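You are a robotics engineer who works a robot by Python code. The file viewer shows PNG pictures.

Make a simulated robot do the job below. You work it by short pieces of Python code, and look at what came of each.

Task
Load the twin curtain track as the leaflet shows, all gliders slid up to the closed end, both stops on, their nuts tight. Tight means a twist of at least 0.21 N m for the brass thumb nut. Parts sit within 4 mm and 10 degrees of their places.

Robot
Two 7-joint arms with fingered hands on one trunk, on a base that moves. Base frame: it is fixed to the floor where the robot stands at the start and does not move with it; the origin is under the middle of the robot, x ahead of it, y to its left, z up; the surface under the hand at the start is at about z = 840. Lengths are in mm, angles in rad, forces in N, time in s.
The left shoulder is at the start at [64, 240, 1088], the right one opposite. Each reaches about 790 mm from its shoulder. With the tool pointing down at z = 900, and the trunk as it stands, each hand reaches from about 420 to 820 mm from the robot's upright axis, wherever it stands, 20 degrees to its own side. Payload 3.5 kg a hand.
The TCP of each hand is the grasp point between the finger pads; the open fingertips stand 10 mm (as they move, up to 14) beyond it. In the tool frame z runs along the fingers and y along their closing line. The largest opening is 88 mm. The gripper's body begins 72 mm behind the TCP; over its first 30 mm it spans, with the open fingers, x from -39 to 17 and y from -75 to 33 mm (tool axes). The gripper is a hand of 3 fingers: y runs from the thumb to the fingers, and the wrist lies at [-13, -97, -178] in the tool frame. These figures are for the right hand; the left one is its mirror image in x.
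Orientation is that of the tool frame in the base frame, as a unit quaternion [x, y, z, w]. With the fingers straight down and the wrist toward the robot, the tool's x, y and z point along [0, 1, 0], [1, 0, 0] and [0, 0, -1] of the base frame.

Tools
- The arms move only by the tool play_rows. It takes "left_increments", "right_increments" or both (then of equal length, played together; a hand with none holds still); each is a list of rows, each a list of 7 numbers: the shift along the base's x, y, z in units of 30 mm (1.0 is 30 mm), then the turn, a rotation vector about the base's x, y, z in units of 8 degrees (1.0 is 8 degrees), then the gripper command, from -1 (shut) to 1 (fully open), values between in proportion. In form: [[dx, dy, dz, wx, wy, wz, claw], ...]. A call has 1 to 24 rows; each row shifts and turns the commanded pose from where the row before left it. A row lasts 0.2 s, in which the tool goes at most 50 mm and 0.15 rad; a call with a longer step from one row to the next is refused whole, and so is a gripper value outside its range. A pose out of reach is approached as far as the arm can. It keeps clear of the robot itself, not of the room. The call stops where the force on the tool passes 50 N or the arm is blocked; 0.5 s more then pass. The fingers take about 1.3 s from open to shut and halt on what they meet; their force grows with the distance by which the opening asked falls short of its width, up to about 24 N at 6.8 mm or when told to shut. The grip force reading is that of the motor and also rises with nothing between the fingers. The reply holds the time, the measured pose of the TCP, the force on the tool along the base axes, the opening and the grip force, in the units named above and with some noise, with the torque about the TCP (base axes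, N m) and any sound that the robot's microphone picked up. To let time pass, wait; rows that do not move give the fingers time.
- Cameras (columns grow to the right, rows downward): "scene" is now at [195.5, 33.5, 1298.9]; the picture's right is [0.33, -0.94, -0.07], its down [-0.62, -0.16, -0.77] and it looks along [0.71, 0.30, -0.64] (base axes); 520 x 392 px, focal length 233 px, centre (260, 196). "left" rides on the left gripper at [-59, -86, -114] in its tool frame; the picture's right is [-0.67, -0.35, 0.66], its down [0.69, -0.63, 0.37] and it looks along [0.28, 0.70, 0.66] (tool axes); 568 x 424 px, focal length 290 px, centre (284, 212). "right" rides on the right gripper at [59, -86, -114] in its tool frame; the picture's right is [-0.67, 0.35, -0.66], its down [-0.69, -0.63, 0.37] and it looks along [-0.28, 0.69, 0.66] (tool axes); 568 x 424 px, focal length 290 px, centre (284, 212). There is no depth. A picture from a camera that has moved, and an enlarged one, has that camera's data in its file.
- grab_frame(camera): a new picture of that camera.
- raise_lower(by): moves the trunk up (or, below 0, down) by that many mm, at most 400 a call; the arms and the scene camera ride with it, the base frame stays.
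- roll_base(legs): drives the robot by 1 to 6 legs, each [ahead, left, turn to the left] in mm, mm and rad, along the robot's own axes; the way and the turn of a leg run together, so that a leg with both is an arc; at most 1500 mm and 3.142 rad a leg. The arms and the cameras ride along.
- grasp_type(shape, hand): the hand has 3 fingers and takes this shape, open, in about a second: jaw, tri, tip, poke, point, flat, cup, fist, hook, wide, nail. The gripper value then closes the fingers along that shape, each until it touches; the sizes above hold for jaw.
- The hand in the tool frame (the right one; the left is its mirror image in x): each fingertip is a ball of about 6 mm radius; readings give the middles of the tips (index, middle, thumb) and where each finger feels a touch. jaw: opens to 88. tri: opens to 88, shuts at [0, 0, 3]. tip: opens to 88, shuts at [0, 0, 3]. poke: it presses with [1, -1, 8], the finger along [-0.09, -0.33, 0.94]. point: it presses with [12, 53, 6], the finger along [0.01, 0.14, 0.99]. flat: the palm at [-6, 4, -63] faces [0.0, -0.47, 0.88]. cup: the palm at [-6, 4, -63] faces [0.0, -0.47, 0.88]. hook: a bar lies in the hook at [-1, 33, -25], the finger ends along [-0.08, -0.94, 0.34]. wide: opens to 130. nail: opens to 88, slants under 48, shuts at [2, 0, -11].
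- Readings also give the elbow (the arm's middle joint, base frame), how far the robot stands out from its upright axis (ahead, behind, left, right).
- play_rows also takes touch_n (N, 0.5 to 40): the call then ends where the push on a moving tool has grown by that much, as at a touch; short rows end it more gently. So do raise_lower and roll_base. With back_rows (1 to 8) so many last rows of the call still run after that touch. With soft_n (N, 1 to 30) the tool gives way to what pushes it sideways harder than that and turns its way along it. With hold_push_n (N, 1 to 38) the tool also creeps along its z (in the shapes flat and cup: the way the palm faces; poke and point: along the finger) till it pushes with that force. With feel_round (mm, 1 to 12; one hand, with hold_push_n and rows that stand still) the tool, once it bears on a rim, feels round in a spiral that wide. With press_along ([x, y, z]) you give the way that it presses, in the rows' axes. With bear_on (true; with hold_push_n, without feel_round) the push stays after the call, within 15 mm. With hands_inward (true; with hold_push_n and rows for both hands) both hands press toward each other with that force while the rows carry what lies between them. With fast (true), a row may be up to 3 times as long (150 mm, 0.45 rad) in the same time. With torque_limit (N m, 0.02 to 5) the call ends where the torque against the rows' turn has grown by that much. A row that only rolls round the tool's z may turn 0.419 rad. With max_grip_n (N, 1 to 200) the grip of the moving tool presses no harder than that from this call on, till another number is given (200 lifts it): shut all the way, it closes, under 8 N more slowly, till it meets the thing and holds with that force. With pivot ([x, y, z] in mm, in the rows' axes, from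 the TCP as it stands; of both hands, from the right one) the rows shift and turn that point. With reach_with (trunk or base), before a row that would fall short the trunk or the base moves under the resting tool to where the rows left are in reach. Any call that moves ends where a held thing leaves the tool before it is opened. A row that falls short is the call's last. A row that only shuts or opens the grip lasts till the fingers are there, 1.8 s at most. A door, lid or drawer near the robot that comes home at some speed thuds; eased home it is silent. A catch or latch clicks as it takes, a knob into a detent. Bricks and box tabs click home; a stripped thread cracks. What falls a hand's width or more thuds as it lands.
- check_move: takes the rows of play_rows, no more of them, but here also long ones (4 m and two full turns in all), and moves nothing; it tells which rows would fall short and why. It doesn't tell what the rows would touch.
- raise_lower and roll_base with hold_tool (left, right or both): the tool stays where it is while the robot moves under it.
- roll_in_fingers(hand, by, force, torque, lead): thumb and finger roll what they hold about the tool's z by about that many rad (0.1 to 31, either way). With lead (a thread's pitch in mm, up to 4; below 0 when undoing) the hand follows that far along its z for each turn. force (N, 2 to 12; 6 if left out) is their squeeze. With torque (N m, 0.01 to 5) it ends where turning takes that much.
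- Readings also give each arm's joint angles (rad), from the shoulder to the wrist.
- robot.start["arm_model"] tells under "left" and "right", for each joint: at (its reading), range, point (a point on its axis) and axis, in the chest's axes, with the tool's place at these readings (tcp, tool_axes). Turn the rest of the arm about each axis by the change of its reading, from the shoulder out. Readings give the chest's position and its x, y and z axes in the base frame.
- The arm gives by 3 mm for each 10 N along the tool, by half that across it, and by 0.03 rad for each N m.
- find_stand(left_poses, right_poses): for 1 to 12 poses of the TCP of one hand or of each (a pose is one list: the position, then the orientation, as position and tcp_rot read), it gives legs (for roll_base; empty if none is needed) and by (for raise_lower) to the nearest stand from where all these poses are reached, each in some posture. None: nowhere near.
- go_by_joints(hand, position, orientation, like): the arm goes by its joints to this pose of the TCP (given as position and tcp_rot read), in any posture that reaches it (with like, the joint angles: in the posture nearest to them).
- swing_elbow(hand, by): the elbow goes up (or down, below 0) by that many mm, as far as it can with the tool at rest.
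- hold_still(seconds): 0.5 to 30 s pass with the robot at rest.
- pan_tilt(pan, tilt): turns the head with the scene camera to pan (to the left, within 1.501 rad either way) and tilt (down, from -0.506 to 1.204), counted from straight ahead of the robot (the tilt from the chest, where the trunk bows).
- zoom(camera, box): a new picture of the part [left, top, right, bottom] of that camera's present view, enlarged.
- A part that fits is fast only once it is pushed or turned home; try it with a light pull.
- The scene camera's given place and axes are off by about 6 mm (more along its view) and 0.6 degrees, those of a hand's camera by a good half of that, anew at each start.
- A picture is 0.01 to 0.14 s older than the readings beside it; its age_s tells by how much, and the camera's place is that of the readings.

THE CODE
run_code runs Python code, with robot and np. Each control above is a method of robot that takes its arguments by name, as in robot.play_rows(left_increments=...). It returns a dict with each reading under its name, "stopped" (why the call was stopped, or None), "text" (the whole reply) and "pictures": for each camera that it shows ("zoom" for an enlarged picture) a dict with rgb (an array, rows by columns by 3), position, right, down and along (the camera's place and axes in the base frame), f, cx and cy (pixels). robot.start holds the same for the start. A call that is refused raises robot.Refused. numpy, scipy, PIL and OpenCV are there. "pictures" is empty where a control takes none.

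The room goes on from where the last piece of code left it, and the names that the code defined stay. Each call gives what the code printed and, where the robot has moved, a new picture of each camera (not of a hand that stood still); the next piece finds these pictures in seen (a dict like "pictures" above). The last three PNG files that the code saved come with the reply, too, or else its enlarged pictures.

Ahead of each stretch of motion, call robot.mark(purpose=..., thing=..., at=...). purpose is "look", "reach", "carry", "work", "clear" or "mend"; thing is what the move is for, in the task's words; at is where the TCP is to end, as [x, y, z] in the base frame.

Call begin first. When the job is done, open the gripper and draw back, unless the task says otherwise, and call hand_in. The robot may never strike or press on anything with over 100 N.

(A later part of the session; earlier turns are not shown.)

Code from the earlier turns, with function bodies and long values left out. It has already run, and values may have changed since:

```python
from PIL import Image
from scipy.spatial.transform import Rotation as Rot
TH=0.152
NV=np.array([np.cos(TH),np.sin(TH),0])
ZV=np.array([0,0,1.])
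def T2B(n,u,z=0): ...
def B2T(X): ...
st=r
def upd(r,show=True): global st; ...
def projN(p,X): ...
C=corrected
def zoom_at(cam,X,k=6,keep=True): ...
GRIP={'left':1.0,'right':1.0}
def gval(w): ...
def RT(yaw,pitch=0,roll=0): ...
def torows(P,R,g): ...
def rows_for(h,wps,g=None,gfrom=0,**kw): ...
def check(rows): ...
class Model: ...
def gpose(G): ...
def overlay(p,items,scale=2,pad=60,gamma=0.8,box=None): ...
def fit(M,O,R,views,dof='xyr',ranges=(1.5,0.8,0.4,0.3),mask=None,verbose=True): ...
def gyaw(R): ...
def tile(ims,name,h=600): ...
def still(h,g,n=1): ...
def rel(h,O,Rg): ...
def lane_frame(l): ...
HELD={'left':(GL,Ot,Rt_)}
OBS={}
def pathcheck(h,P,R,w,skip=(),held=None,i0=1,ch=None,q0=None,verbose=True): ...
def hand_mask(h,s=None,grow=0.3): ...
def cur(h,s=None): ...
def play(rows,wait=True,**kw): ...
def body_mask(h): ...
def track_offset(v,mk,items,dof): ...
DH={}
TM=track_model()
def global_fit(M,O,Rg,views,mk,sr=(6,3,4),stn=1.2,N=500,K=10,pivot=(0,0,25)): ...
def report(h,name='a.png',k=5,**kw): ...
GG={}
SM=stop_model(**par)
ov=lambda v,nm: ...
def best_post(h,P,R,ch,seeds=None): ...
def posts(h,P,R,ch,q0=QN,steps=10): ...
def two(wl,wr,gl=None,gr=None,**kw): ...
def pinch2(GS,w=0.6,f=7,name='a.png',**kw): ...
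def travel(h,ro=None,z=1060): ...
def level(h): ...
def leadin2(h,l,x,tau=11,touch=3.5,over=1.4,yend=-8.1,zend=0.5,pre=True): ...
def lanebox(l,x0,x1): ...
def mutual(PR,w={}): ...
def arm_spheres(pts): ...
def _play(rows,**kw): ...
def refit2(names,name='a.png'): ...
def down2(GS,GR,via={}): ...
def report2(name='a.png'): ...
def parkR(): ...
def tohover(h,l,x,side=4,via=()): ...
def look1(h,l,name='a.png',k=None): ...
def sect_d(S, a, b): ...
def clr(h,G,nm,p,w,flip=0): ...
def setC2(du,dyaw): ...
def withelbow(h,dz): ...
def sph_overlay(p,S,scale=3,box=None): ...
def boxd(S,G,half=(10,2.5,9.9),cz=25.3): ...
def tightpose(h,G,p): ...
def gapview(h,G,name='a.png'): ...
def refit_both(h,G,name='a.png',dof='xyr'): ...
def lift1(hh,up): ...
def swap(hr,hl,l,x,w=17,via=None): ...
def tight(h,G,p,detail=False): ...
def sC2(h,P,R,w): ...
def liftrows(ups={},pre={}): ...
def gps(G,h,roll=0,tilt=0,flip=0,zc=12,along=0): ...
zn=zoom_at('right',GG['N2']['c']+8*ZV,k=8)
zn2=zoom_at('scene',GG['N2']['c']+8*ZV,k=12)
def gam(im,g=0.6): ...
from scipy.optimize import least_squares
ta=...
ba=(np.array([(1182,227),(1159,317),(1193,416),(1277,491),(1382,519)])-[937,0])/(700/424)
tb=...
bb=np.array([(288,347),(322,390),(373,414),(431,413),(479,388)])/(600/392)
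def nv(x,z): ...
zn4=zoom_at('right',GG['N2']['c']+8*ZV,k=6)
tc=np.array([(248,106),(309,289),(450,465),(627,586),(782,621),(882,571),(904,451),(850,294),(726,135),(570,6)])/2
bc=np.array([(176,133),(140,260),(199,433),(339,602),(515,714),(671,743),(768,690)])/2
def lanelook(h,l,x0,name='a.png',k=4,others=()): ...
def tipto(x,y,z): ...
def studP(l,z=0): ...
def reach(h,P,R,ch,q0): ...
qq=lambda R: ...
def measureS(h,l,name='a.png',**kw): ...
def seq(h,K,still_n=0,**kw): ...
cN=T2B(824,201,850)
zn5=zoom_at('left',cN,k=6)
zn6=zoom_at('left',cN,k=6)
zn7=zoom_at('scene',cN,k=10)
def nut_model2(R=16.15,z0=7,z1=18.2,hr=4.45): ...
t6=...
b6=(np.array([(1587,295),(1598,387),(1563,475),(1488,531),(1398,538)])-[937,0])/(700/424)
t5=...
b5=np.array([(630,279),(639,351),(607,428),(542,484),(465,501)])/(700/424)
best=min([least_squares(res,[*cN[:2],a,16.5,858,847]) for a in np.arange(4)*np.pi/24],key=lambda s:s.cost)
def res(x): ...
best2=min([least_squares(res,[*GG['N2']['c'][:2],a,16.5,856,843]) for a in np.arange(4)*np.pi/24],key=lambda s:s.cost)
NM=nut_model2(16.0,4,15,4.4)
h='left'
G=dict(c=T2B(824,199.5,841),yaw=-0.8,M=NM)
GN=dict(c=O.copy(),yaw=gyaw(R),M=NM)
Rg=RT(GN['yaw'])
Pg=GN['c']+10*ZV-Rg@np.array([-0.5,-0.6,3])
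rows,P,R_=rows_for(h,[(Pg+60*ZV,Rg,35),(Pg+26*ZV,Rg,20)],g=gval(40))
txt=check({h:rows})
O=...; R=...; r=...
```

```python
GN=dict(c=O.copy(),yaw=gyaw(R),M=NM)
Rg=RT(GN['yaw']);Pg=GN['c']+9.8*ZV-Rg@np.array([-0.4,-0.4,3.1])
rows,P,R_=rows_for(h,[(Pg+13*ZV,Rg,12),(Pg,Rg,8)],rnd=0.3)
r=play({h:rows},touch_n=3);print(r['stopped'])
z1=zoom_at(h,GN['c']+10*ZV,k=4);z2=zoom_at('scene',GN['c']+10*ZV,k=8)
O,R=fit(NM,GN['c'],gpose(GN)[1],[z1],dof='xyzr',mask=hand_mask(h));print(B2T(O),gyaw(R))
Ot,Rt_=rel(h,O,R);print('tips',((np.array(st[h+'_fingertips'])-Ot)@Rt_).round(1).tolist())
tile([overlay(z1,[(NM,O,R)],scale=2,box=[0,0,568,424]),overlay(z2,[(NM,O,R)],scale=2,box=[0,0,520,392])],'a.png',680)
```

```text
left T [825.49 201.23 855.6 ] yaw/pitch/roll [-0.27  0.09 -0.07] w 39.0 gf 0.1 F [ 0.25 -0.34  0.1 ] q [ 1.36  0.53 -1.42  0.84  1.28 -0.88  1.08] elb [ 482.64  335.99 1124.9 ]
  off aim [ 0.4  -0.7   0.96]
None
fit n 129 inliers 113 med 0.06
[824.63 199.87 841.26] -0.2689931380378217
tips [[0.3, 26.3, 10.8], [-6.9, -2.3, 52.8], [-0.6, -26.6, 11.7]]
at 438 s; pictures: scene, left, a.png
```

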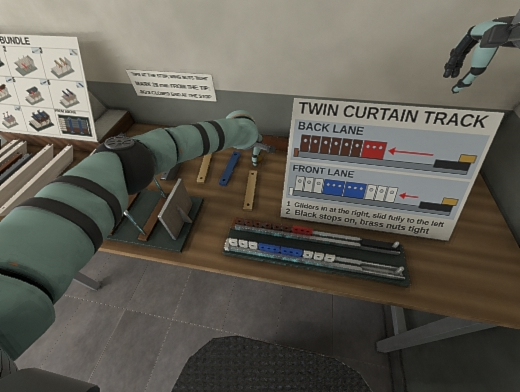

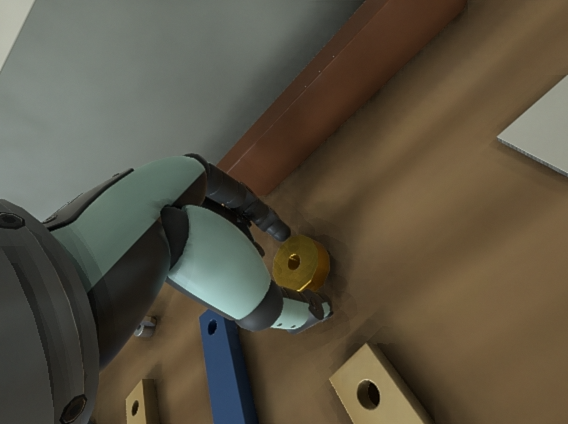

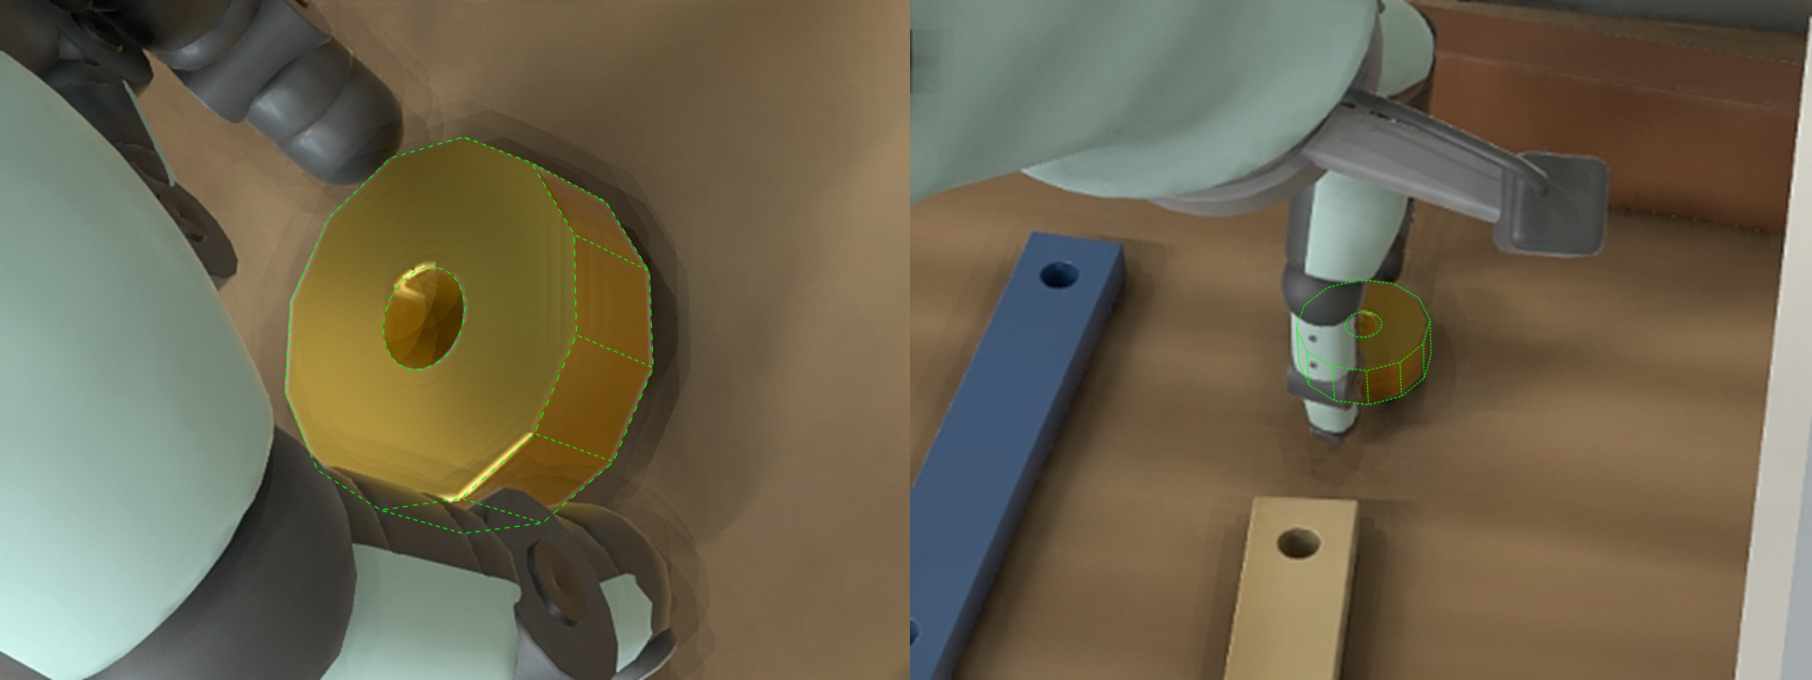

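```python
P0,R0=cur(h)
rows=torows(np.array([P0,P0-1.1*ZV]),Rot.from_matrix([R0]*2),GRIP[h])+still(h,gval(20))
r=play({h:rows},max_grip_n=8);print(r['stopped'],st[h+'_fingertips'],st.get(h+'_touch'))
HELD[h]=(NM,)+rel(h,O,R);OBS.pop('nut1',None)
report(h,'a.png',k=4,sr=(2,2,3),stn=0.7,N=150,pivot=(0,0,10))
print('axis in base',B2T((cur(h)[1]@HELD[h][2])[:,2]))
```

```text
left T [826.25 201.62 854.7 ] yaw/pitch/roll [-0.27  0.09 -0.07] w 24.1 gf 7.8 F [ 0.46  0.33 -0.8 ] q [ 1.35  0.53 -1.42  0.83  1.28 -0.88  1.08] elb [ 480.51  335.31 1125.2 ]
  off aim [ 0.29 -0.57 -0.26]
None [[0.1, 17.2, 3.6], [6.6, -3.0, -43.1], [-0.8, -21.1, 1.8]] [[-0.2, 13.4, 3.4], None, [-0.2, -16.3, 2.1]]
scores [55, 54, 54, 54, 54, 54, 54]
tips in part frame [[-0.2, 18.3, 9.5], [-6.5, -1.7, 56.3], [-0.3, -20.0, 11.3]] normal in tool [0.03 1.   0.  ]
axis in base [0.   0.02 1.  ]
at 440 s; pictures: scene, left, a.png
```

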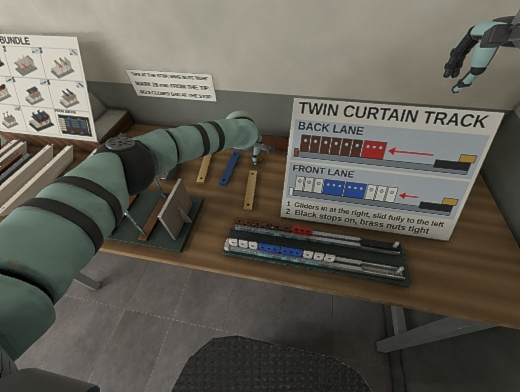

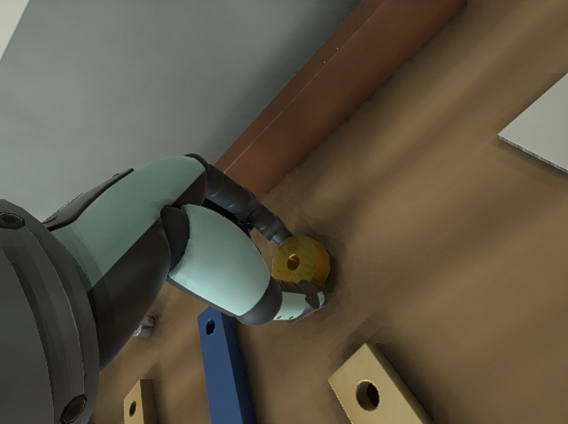

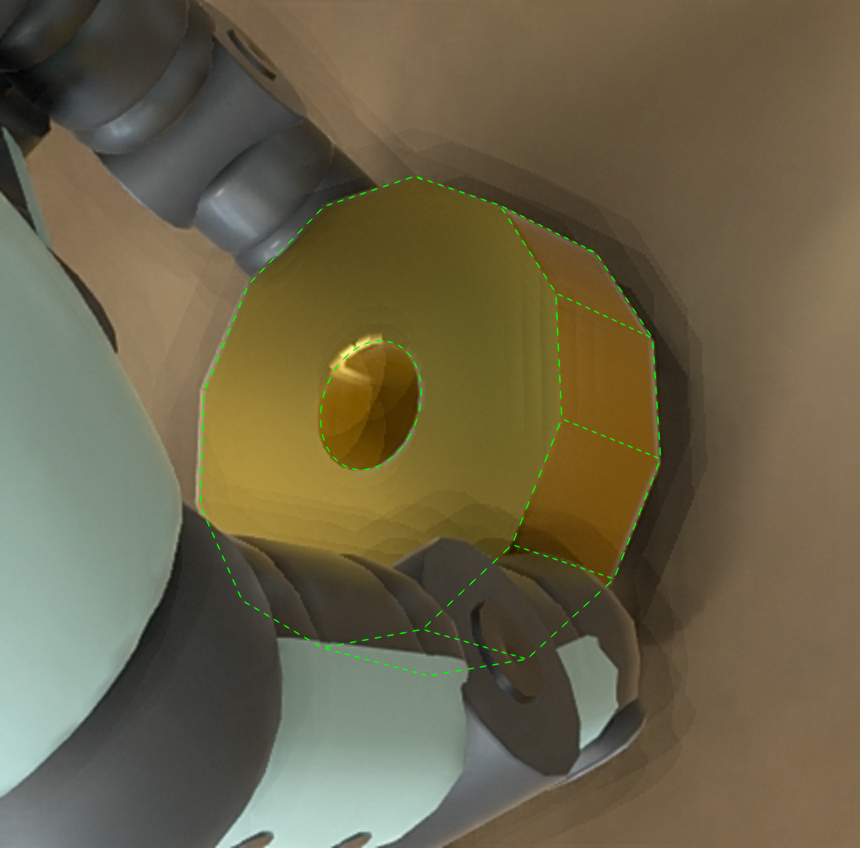

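```python
def nutaim(h,l,z,yaw,x=0,y=0,R=None):
    # tool pose that puts the nut's base centre on the stud's axis at height z over the floor, the tool's z straight down
    M,Ot,Rt_=HELD[h];Ol,Rl=lane_frame(l);R=RT(yaw) if R is None else R
    return Ol+DH.get(h,0)+Rl@np.array([-75.8+x,y,z])-R@Ot,R
DH[h]=np.zeros(3);P0,R0=cur(h);YN=-45
Ph,Rh=nutaim(h,'B',32.5+14,YN)
W=[(P0+T2B(0,3,35),R0,18),(T2B(760,215,945),RT(-3)),(T2B(600,170,975),RT(-15)),(T2B(548,-30,975),RT(-35)),(Ph+T2B(-4,12,45),Rh,40),(Ph,Rh,18)]
rows,P,R_=rows_for(h,W)
pathcheck(h,P,R_,28,held=HELD[h],i0=2);txt=check({h:rows});print(txt[:200])
Pr,Rr=cur('right');mutual({'left':(P,R_),'right':(np.repeat(Pr[None],len(P),0),Rot.from_matrix([Rr]*len(P)))})
print(check({h:rows_for(h,W[:-1]+[nutaim(h,'B',16,YN),nutaim(h,'B',16,YN-35)],v=50)[0]})[:200])
```

```text
20 rows | hand studB:21@20 table:21@2 leaflet:29@2 brownsect:31@2 stopB:33@20 | arm leaflet:78@2 leaflet_top:88@2 | held studB:20@20 table:21@2 stopB:33@20 | margin 0.36 ik err 0.0
every row is in reach
left fingertips at the last pose, as now bent (base frame): [[600.0, -105.0, 911.0], [588.0, -87.0, 959.0], [570.0, -82.0, 913.0]]
between hands [349, 345, 338, 334, 330, 317, 309, 306, 307, 298, 269, 241, 215, 191, 168, 147, 131, 126, 136, 149, 156]
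every row is in reach
left fingertips at the last pose, as now bent (base frame): [[592.0, -112.0, 880.0], [592.0, -90.0, 928.0], [580.0, -76.0, 882.0]]
at 440 s; pictures: scene
```

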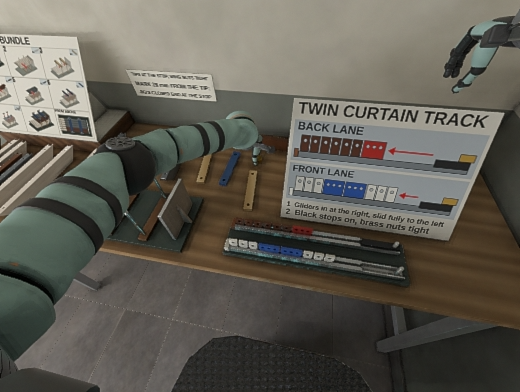

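```python
robot.mark(purpose='carry',thing='brass thumb nut',at=[float(v) for v in nutaim(h,'B',30,YN)[0]])
r=play({h:rows});print(r['stopped'],st[h+'_fingertips'],st.get(h+'_touch'))
def measureN(h,l,name='a.png',useS=True,**kw):
    M,Ot,Rt_=HELD[h];P,R=cur(h);O,Rg=P+R@Ot,R@Rt_;Ol,Rl=lane_frame(l);mk0=hand_mask(h);mkb=body_mask(h);cen=O+10*ZV
    stops=[(SM,lane_frame(k)[0]+Rl@np.array([-45.8,0,0]),Rl) for k in 'FB' if 'stop'+k in OBS]
    zA=zoom_at(h,(cen*2+Ol+Rl@np.array([-75.8,0,25]))/3,k=3.3);zw=zoom_at(h,lane_frame('F')[0]-45*Rl[:,0]+30*NV,k=1.5);zs=zoom_at('scene',cen-8*ZV,k=6)
    dh=track_offset(zw,mkb,[(M,O,Rg)]+stops,'xyz')
    O1,R1=global_fit(M,O,Rg,[zA],mk0,**{**dict(sr=(3,3,5),stn=0.8,N=200,pivot=(0,0,10)),**kw})
    HELD[h]=(M,)+rel(h,O1,R1);DH[h]=dh
    pos=Rl.T@(O1-Ol-dh)+[75.8,0,0];ax=Rl.T@R1[:,2]
    print('track seen',Rl.T@dh,'| nut base from stud foot',pos,'lean deg',np.degrees(ax[:2]),'in tool',HELD[h][1])
    F=lane_frame('F')[0]+dh;ss=[(a,b+dh,c) for a,b,c in stops]
    tile([overlay(zs,[(M,O1-dh,R1),(TM,F-dh,Rl)],scale=3,box=[110,60,410,330]),overlay(zA,[(M,O1,R1),(TM,F,Rl)]+ss,box=[0,0,568,424])],name,750)
    Image.fromarray(overlay(zw,[(M,O1,R1),(TM,F,Rl)]+ss,scale=2,box=[0,0,568,424])).save('b.png')
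    return pos,ax
l='B';pos,ax=measureN(h,l)
```

```text
left T [ 565.29 -183.11  915.6 ] yaw/pitch/roll [-44.81   0.1    0.56] w 22.1 gf 7.8 F [ 0.49 -0.08 -0.8 ] q [ 1.59  0.04 -1.45  1.29  1.22 -1.14  1.32] elb [ 471.22  175.57 1151.3 ]
  off aim [-2.13  0.05  0.66]
None [[0.1, 17.2, 3.6], [6.4, -2.4, -50.1], [0.1, -19.5, 3.1]] [[0.7, 13.7, 4.0], None, [-0.9, -15.7, 2.6]]
scores [37, 37, 37, 37, 37, 37, 36]
track seen [-0.89  1.82  1.35] | nut base from stud foot [ 1.48 -0.25 46.05] lean deg [-1.11  1.26] in tool [-0.05 -1.07 12.83]
at 445 s; pictures: scene, left, a.png, b.png
```

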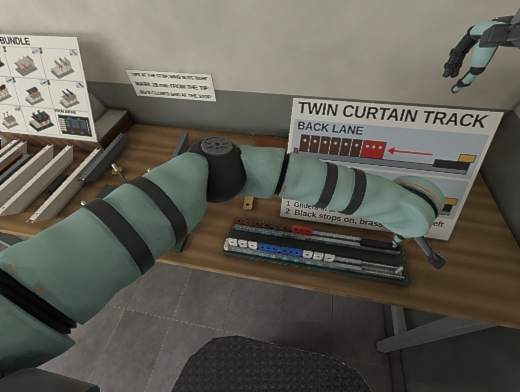

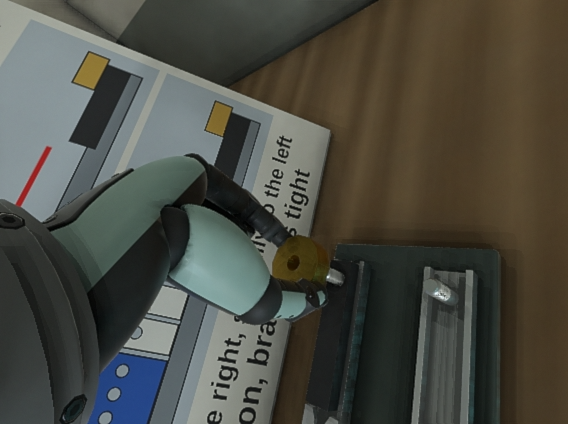

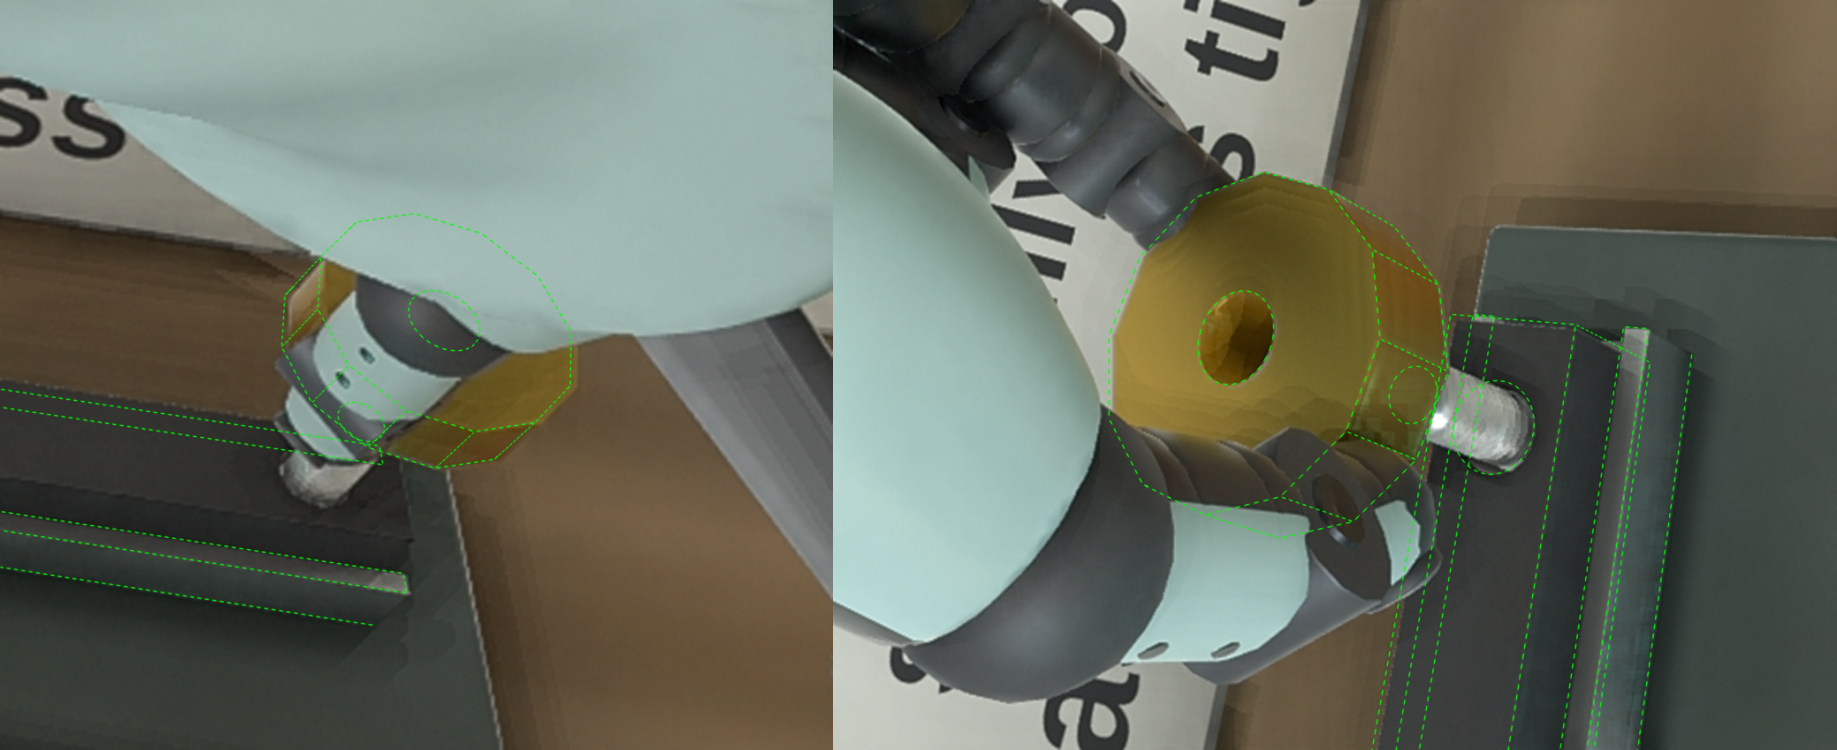

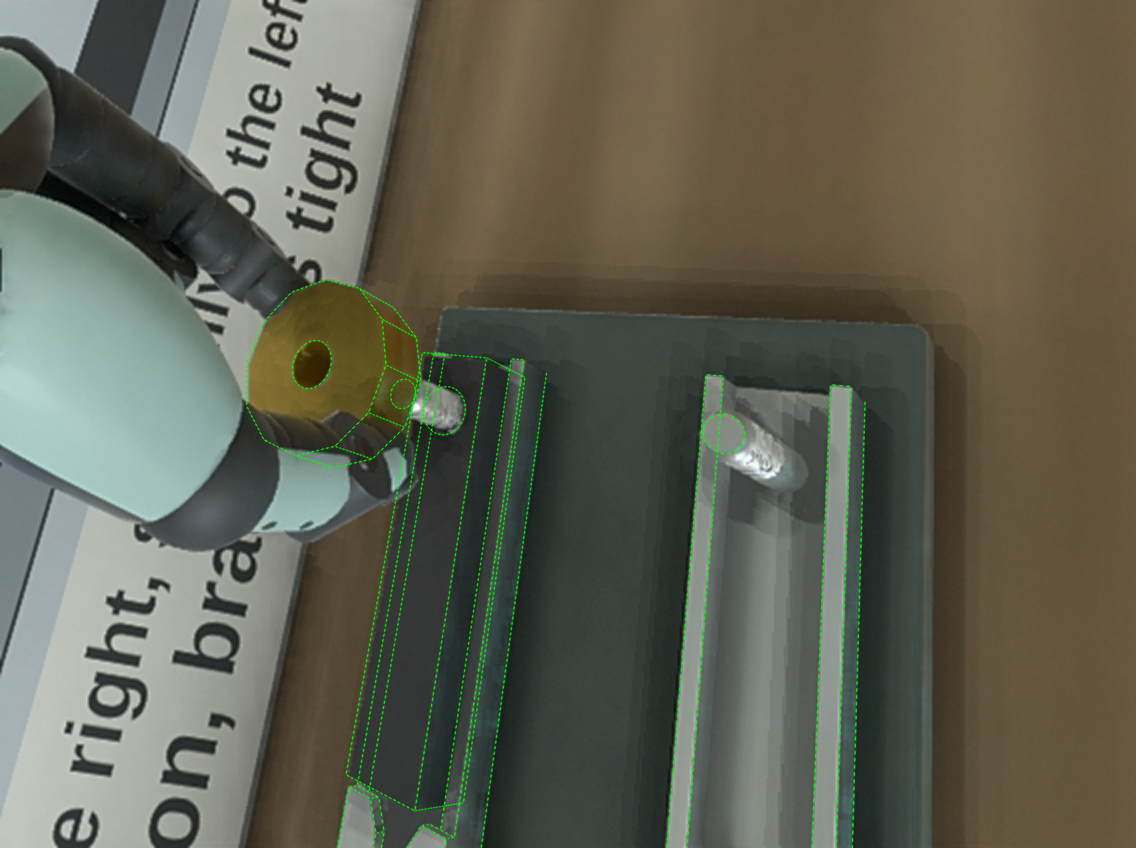

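```python
r=seq(h,[nutaim(h,l,z,YN) for z in(40,36,33.5,31.5,29.5,27.5,25.5,23.5)],2,touch_n=2.5);print(r['stopped'],st[h+'_fingertips'],st.get(h+'_touch'))
pos,ax=measureN(h,l)
```

```text
left T [ 566.22 -184.97  892.7 ] yaw/pitch/roll [-45.22  -0.46   0.15] w 22.1 gf 7.7 F [ 0.82 -1.24 -0.4 ] q [ 1.54  0.02 -1.48  1.26  1.16 -1.09  1.3 ] elb [ 469.52  171.79 1134.1 ]
  off aim [ 2.41  1.82 -0.6 ]
mean F in lane [-1.24 -0.98 -0.49]
None [[0.1, 17.2, 3.6], [6.4, -2.4, -50.1], [-0.2, -20.0, 1.9]] [[0.0, 15.1, 4.0], None, [0.0, -15.0, 3.2]]
scores [42, 39, 39, 39, 35, 35, 35]
track seen [ 0.16 -0.29  1.11] | nut base from stud foot [ 0.03  0.01 23.28] lean deg [ 0.33 -0.81] in tool [-0.81 -0.88 12.68]
at 447 s; pictures: scene, left, a.png, b.png
```

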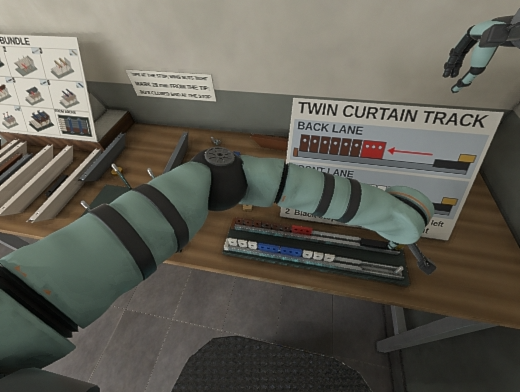

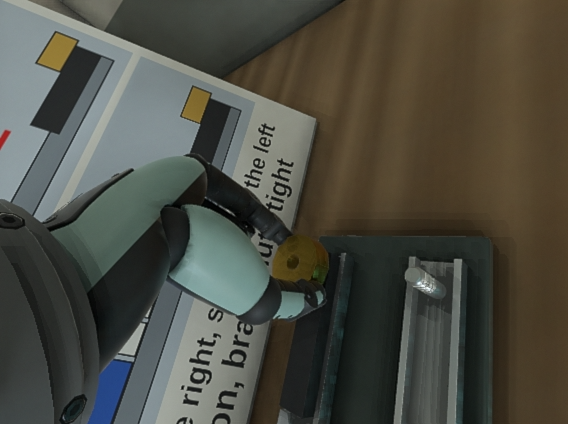

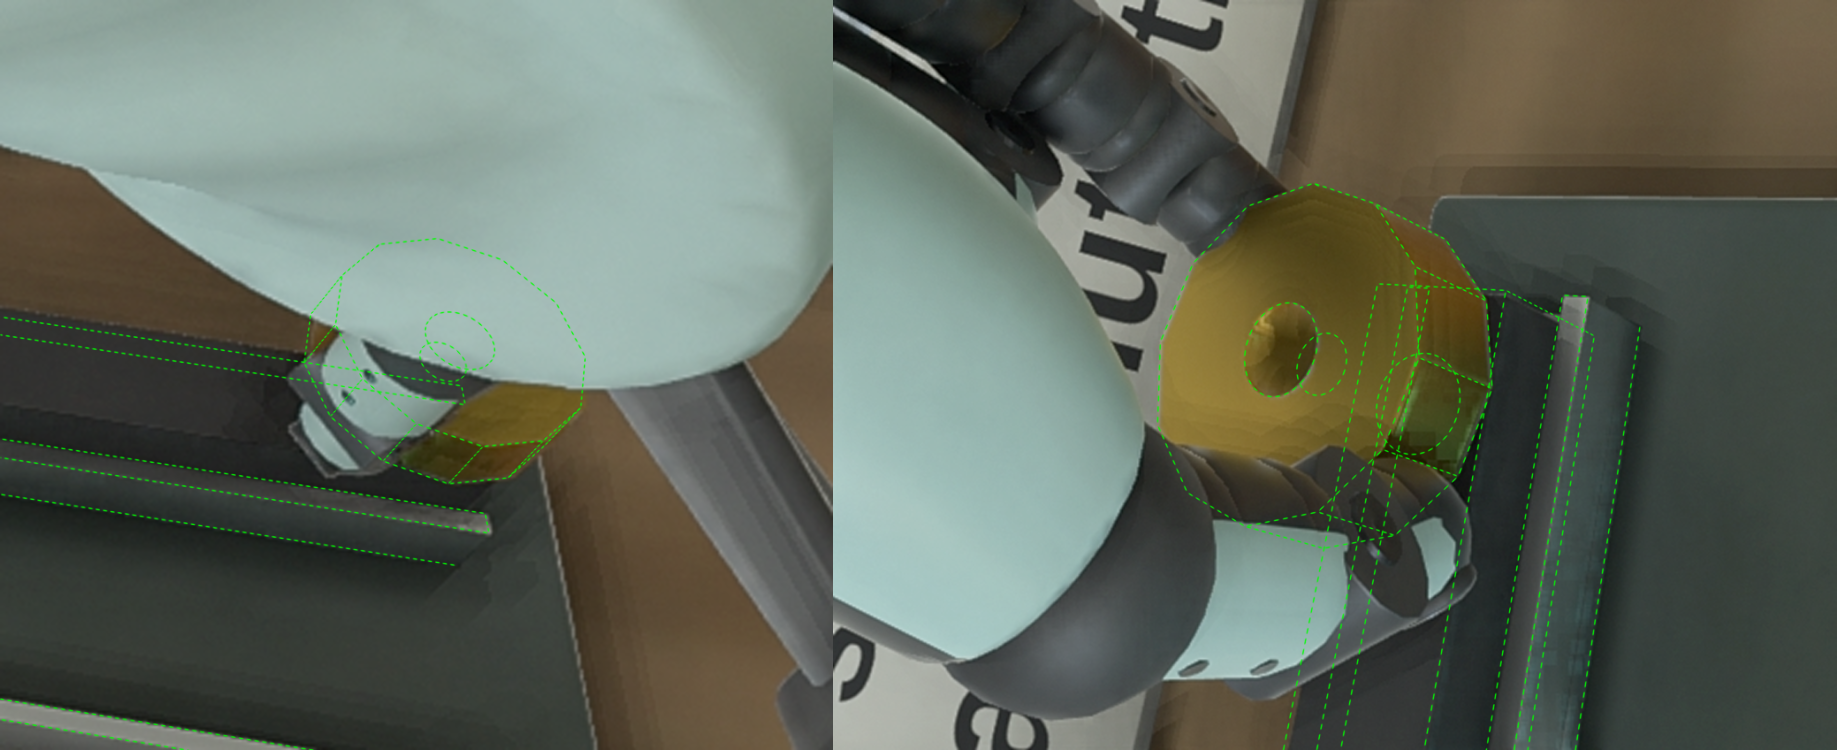

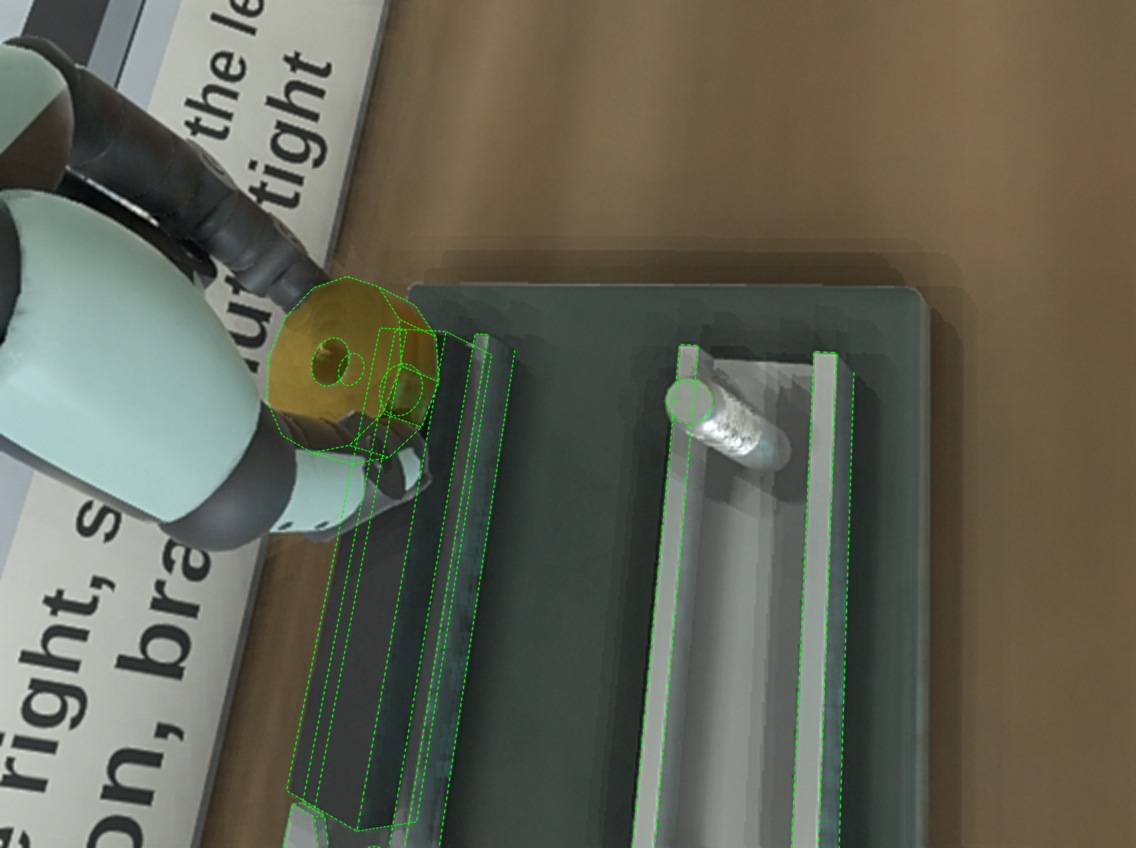

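```python
M_,Ot,Rt_=HELD[h];HELD[h]=(M_,np.array([-0.15,-1.05,Ot[2]]),Rt_)
r=seq(h,[nutaim(h,l,z,YN) for z in(22,20.5,19,17.5,16,14.5,13)],2,touch_n=2.5);print(r['stopped'],st[h+'_fingertips'],st.get(h+'_touch'))
pos,ax=measureN(h,l)
```

```text
STOPPED: stopped in row 3 (left hand): the force on the tool changed by as much as was asked; the commanded pose now lies on the row's line, as far along as the tool got
left T [ 565.18 -184.5   891.1 ] yaw/pitch/roll [-44.81   0.    -0.51] w 22.8 gf 8.3 F [ 0.48 -0.17 -0.1 ] q [ 1.54  0.01 -1.47  1.24  1.17 -1.09  1.29] elb [ 467.44  174.03 1135.8 ]
stopped in row 3 (left hand): the force on the tool changed by as much as was asked; the commanded pose now lies on the row's line, as far along as the tool got [[-0.3, 17.0, 3.5], [6.4, -2.4, -50.1], [0.1, -19.9, 2.9]] [[0.8, 14.2, 2.9], None, [0.1, -15.8, 2.9]]
scores [40, 39, 39, 39, 39, 39, 36]
track seen [ 0.13 -0.13  0.72] | nut base from stud foot [-0.17 -0.03 22.19] lean deg [-0.19  0.2 ] in tool [-0.05 -1.17 12.25]
at 448 s; pictures: scene, a.png, b.png
```

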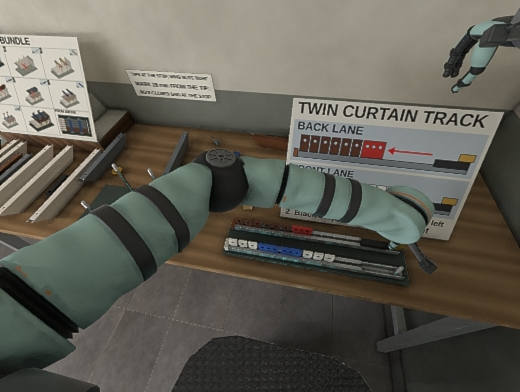

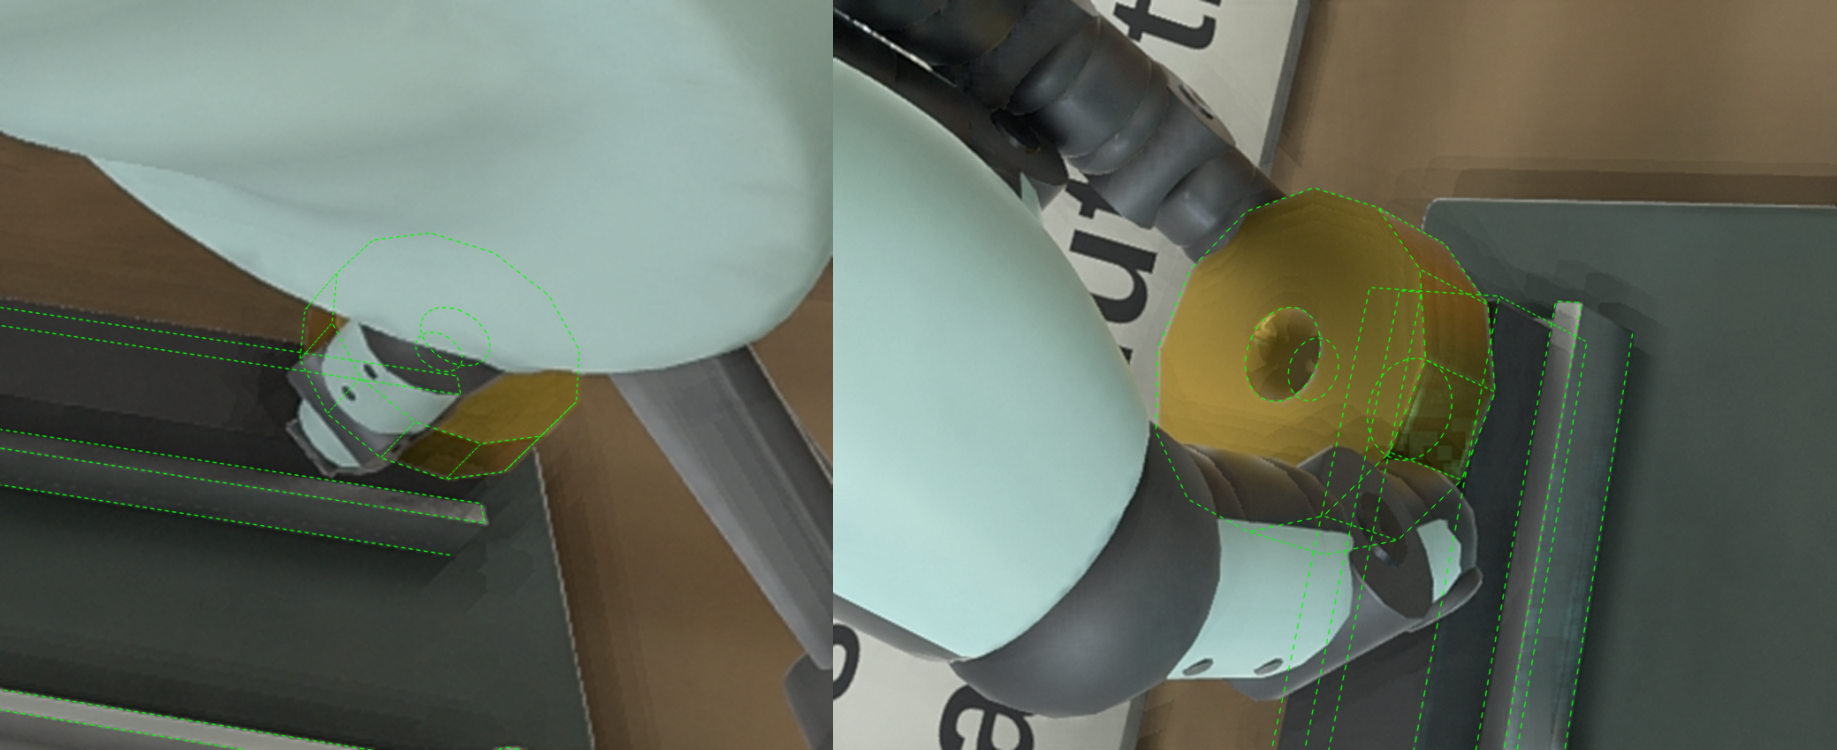

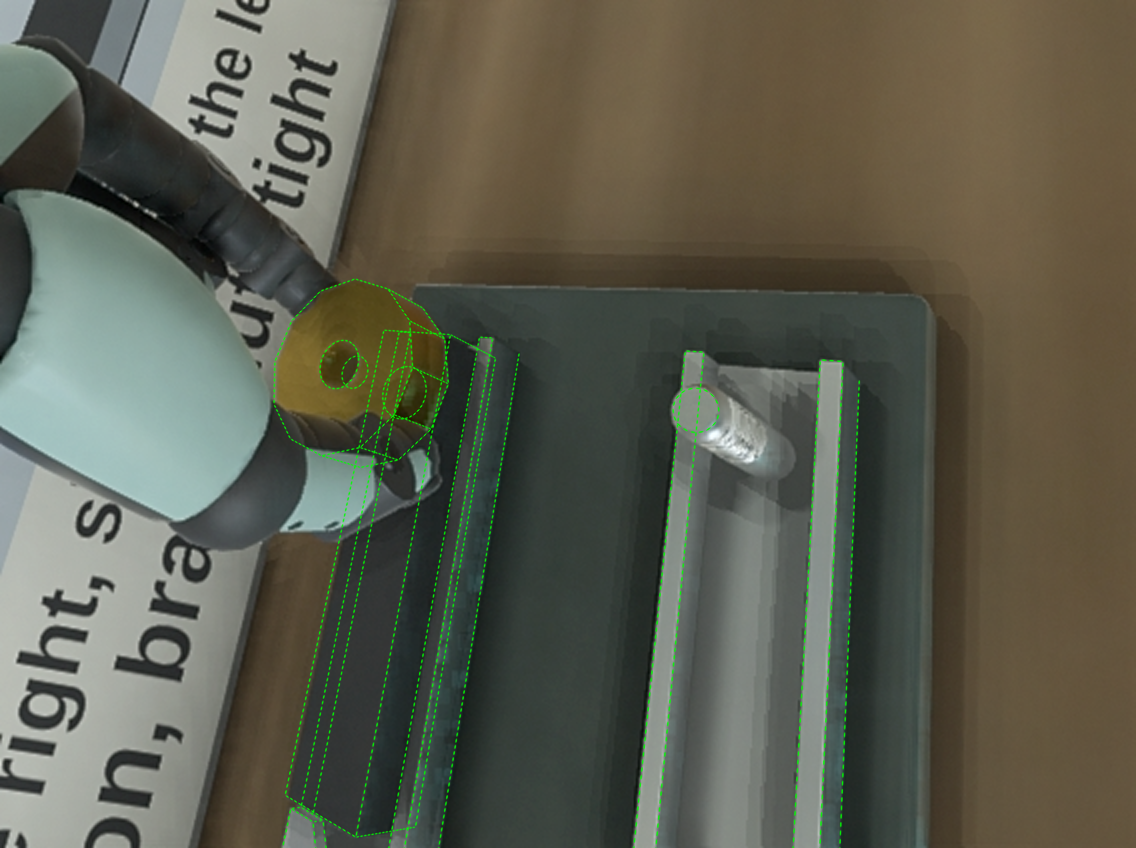

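```python
robot.mark(purpose='work',thing='brass thumb nut, screwing it down on the back stop',at=[float(v) for v in cur(h)[0]-5*ZV])
def showr(r):
    for x in r['text'].split('\n'):
        if not any(k in x for k in('right_' if h=='left' else 'left_','chest','trunk travel','stands out','head pan','robot x')):print(x)
r=upd(robot.roll_in_fingers(hand=h,by=6.3,lead=1.25,torque=0.28,force=6));showr(r)
pos,ax=measureN(h,l,sr=(1,1,10))
```

```text
time_s: 472.6
left_position: [586.4, -96.9, 890.7]
left_tcp_rot: [0.892, 0.452, -0.003, -0.003]
left_ft_force: [-0.4, 0.7, 0.1]
left_wrist_torque: [0.01, 0.01, 0.02]
left_width: 32.8
left_grasp_force: 0.0
left_shape: tip
left_fingertips: [[-0.9, 22.4, 3.9], [6.5, -2.8, -43.4], [2.2, -24.0, 2.8]]
left_joint angles: [1.545, 0.005, -1.471, 1.234, 1.185, -1.098, 1.286]
left_elbow: [434.0, 239.6, 1132.5]
stops so far: 1
fingers rolled: 6.248
strokes: 12
scores [62, 62, 62, 62, 62, 62, 53]
track seen [-0.87  1.13  1.75] | nut base from stud foot [-0.48 -0.32 20.08] lean deg [0.29 0.15] in tool [-1.19 -0.23 13.57]
at 473 s; pictures: scene, left, a.png, b.png
```

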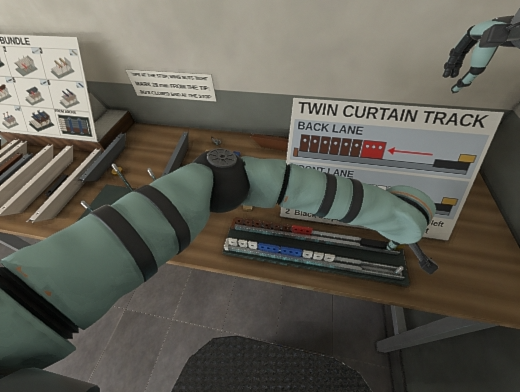

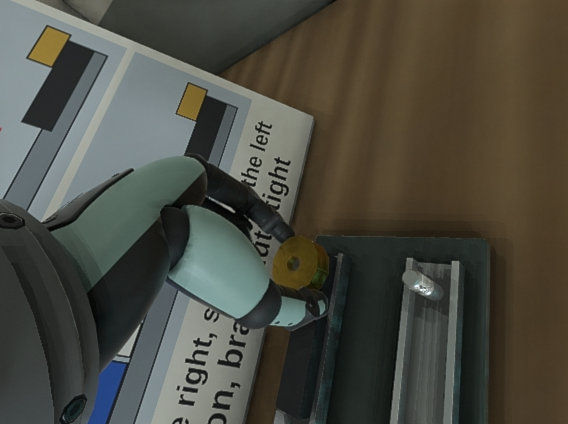

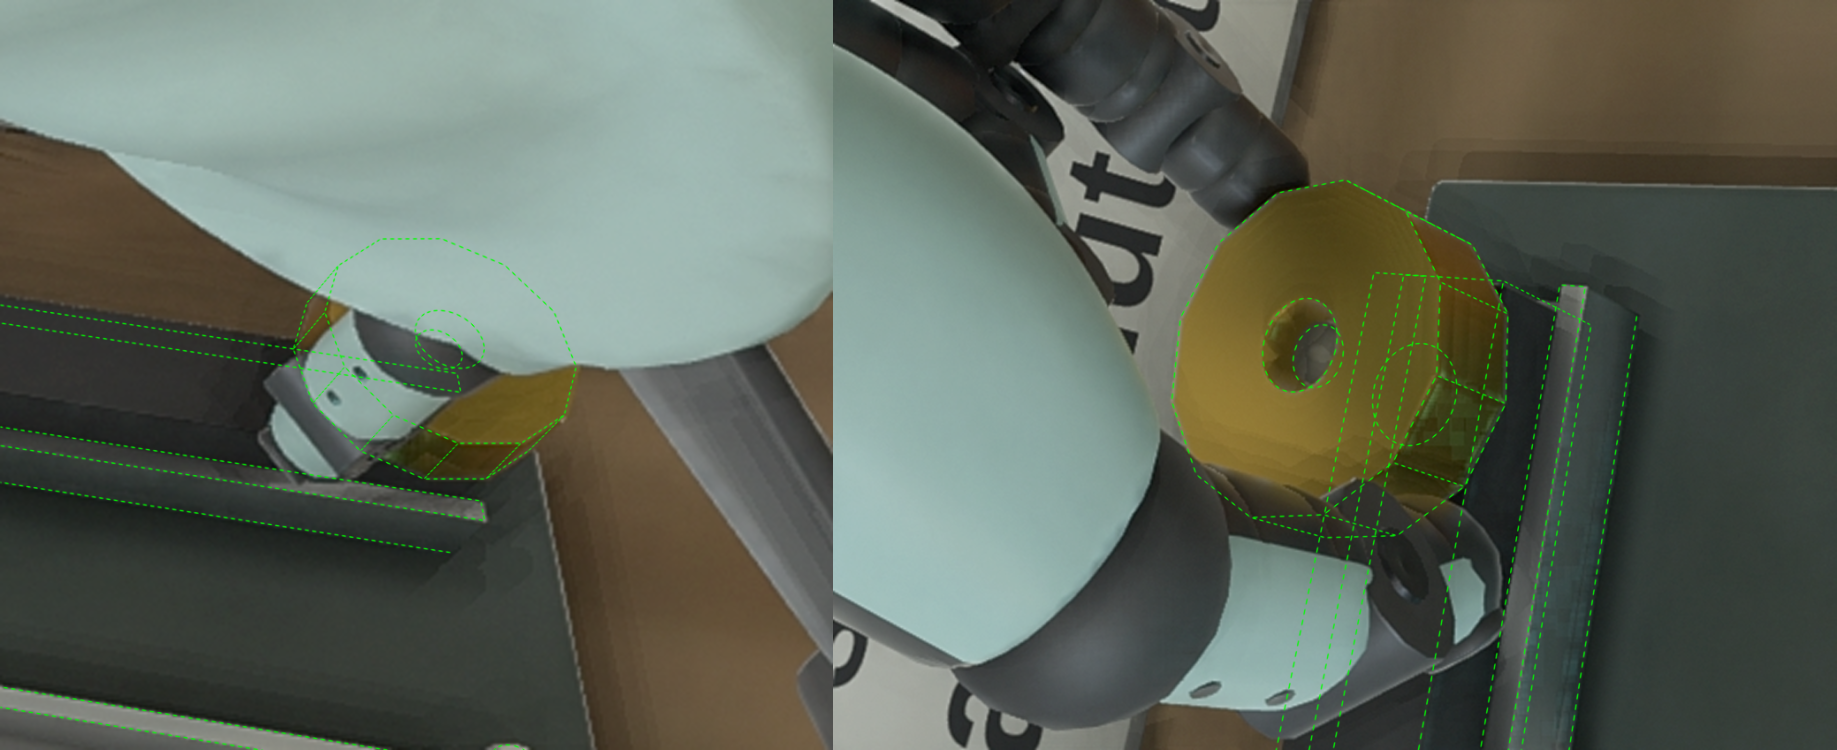

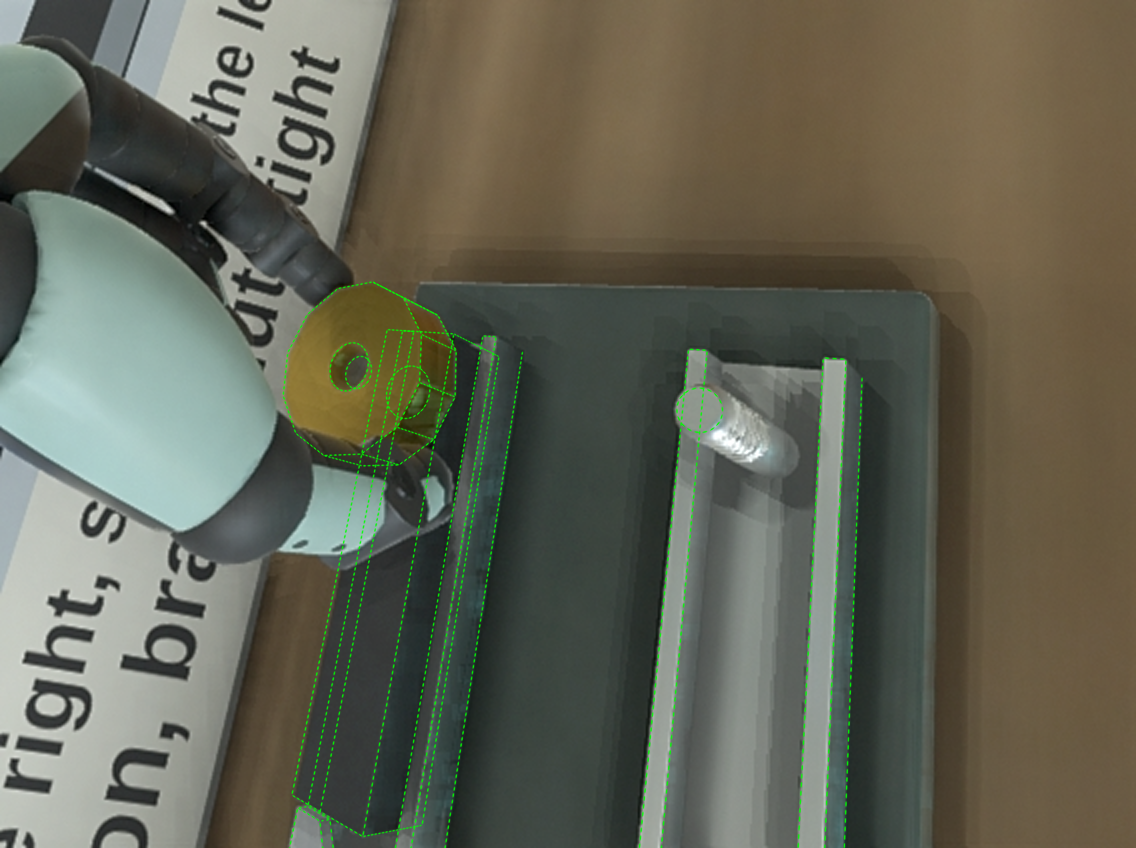

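```python
r=upd(robot.roll_in_fingers(hand=h,by=15,lead=1.9,torque=0.28,force=7));showr(r)
pos,ax=measureN(h,l,sr=(1,1,10))
```

```text
time_s: 546.9
left_position: [577.4, -94.5, 887.2]
left_tcp_rot: [0.999, 0.035, -0.02, 0.004]
left_ft_force: [-0.6, 0.0, -0.7]
left_mean force: [-1.4, 0.07, -0.47]
left_wrist_torque: [0.0, 0.03, 0.02]
left_width: 34.8
left_grasp_force: 0.0
left_shape: tip
left_fingertips: [[-0.5, 22.3, 3.0], [7.1, -2.7, -40.0], [-0.2, -23.8, 1.7]]
left_joint angles: [1.426, -0.012, -1.264, 0.963, 1.897, -1.038, -0.271]
left_elbow: [428.2, 242.0, 1107.0]
stops so far: 1
fingers rolled: 13.247
strokes: 23
scores [-7, -8, -15, -16, -18, -18, -19]
track seen [-0.67  0.55  0.88] | nut base from stud foot [ 4.56  7.2  18.48] lean deg [ 5.83 -7.87] in tool [ 0.88 -0.94 12.5 ]
at 547 s; pictures: scene, left, a.png, b.png
```

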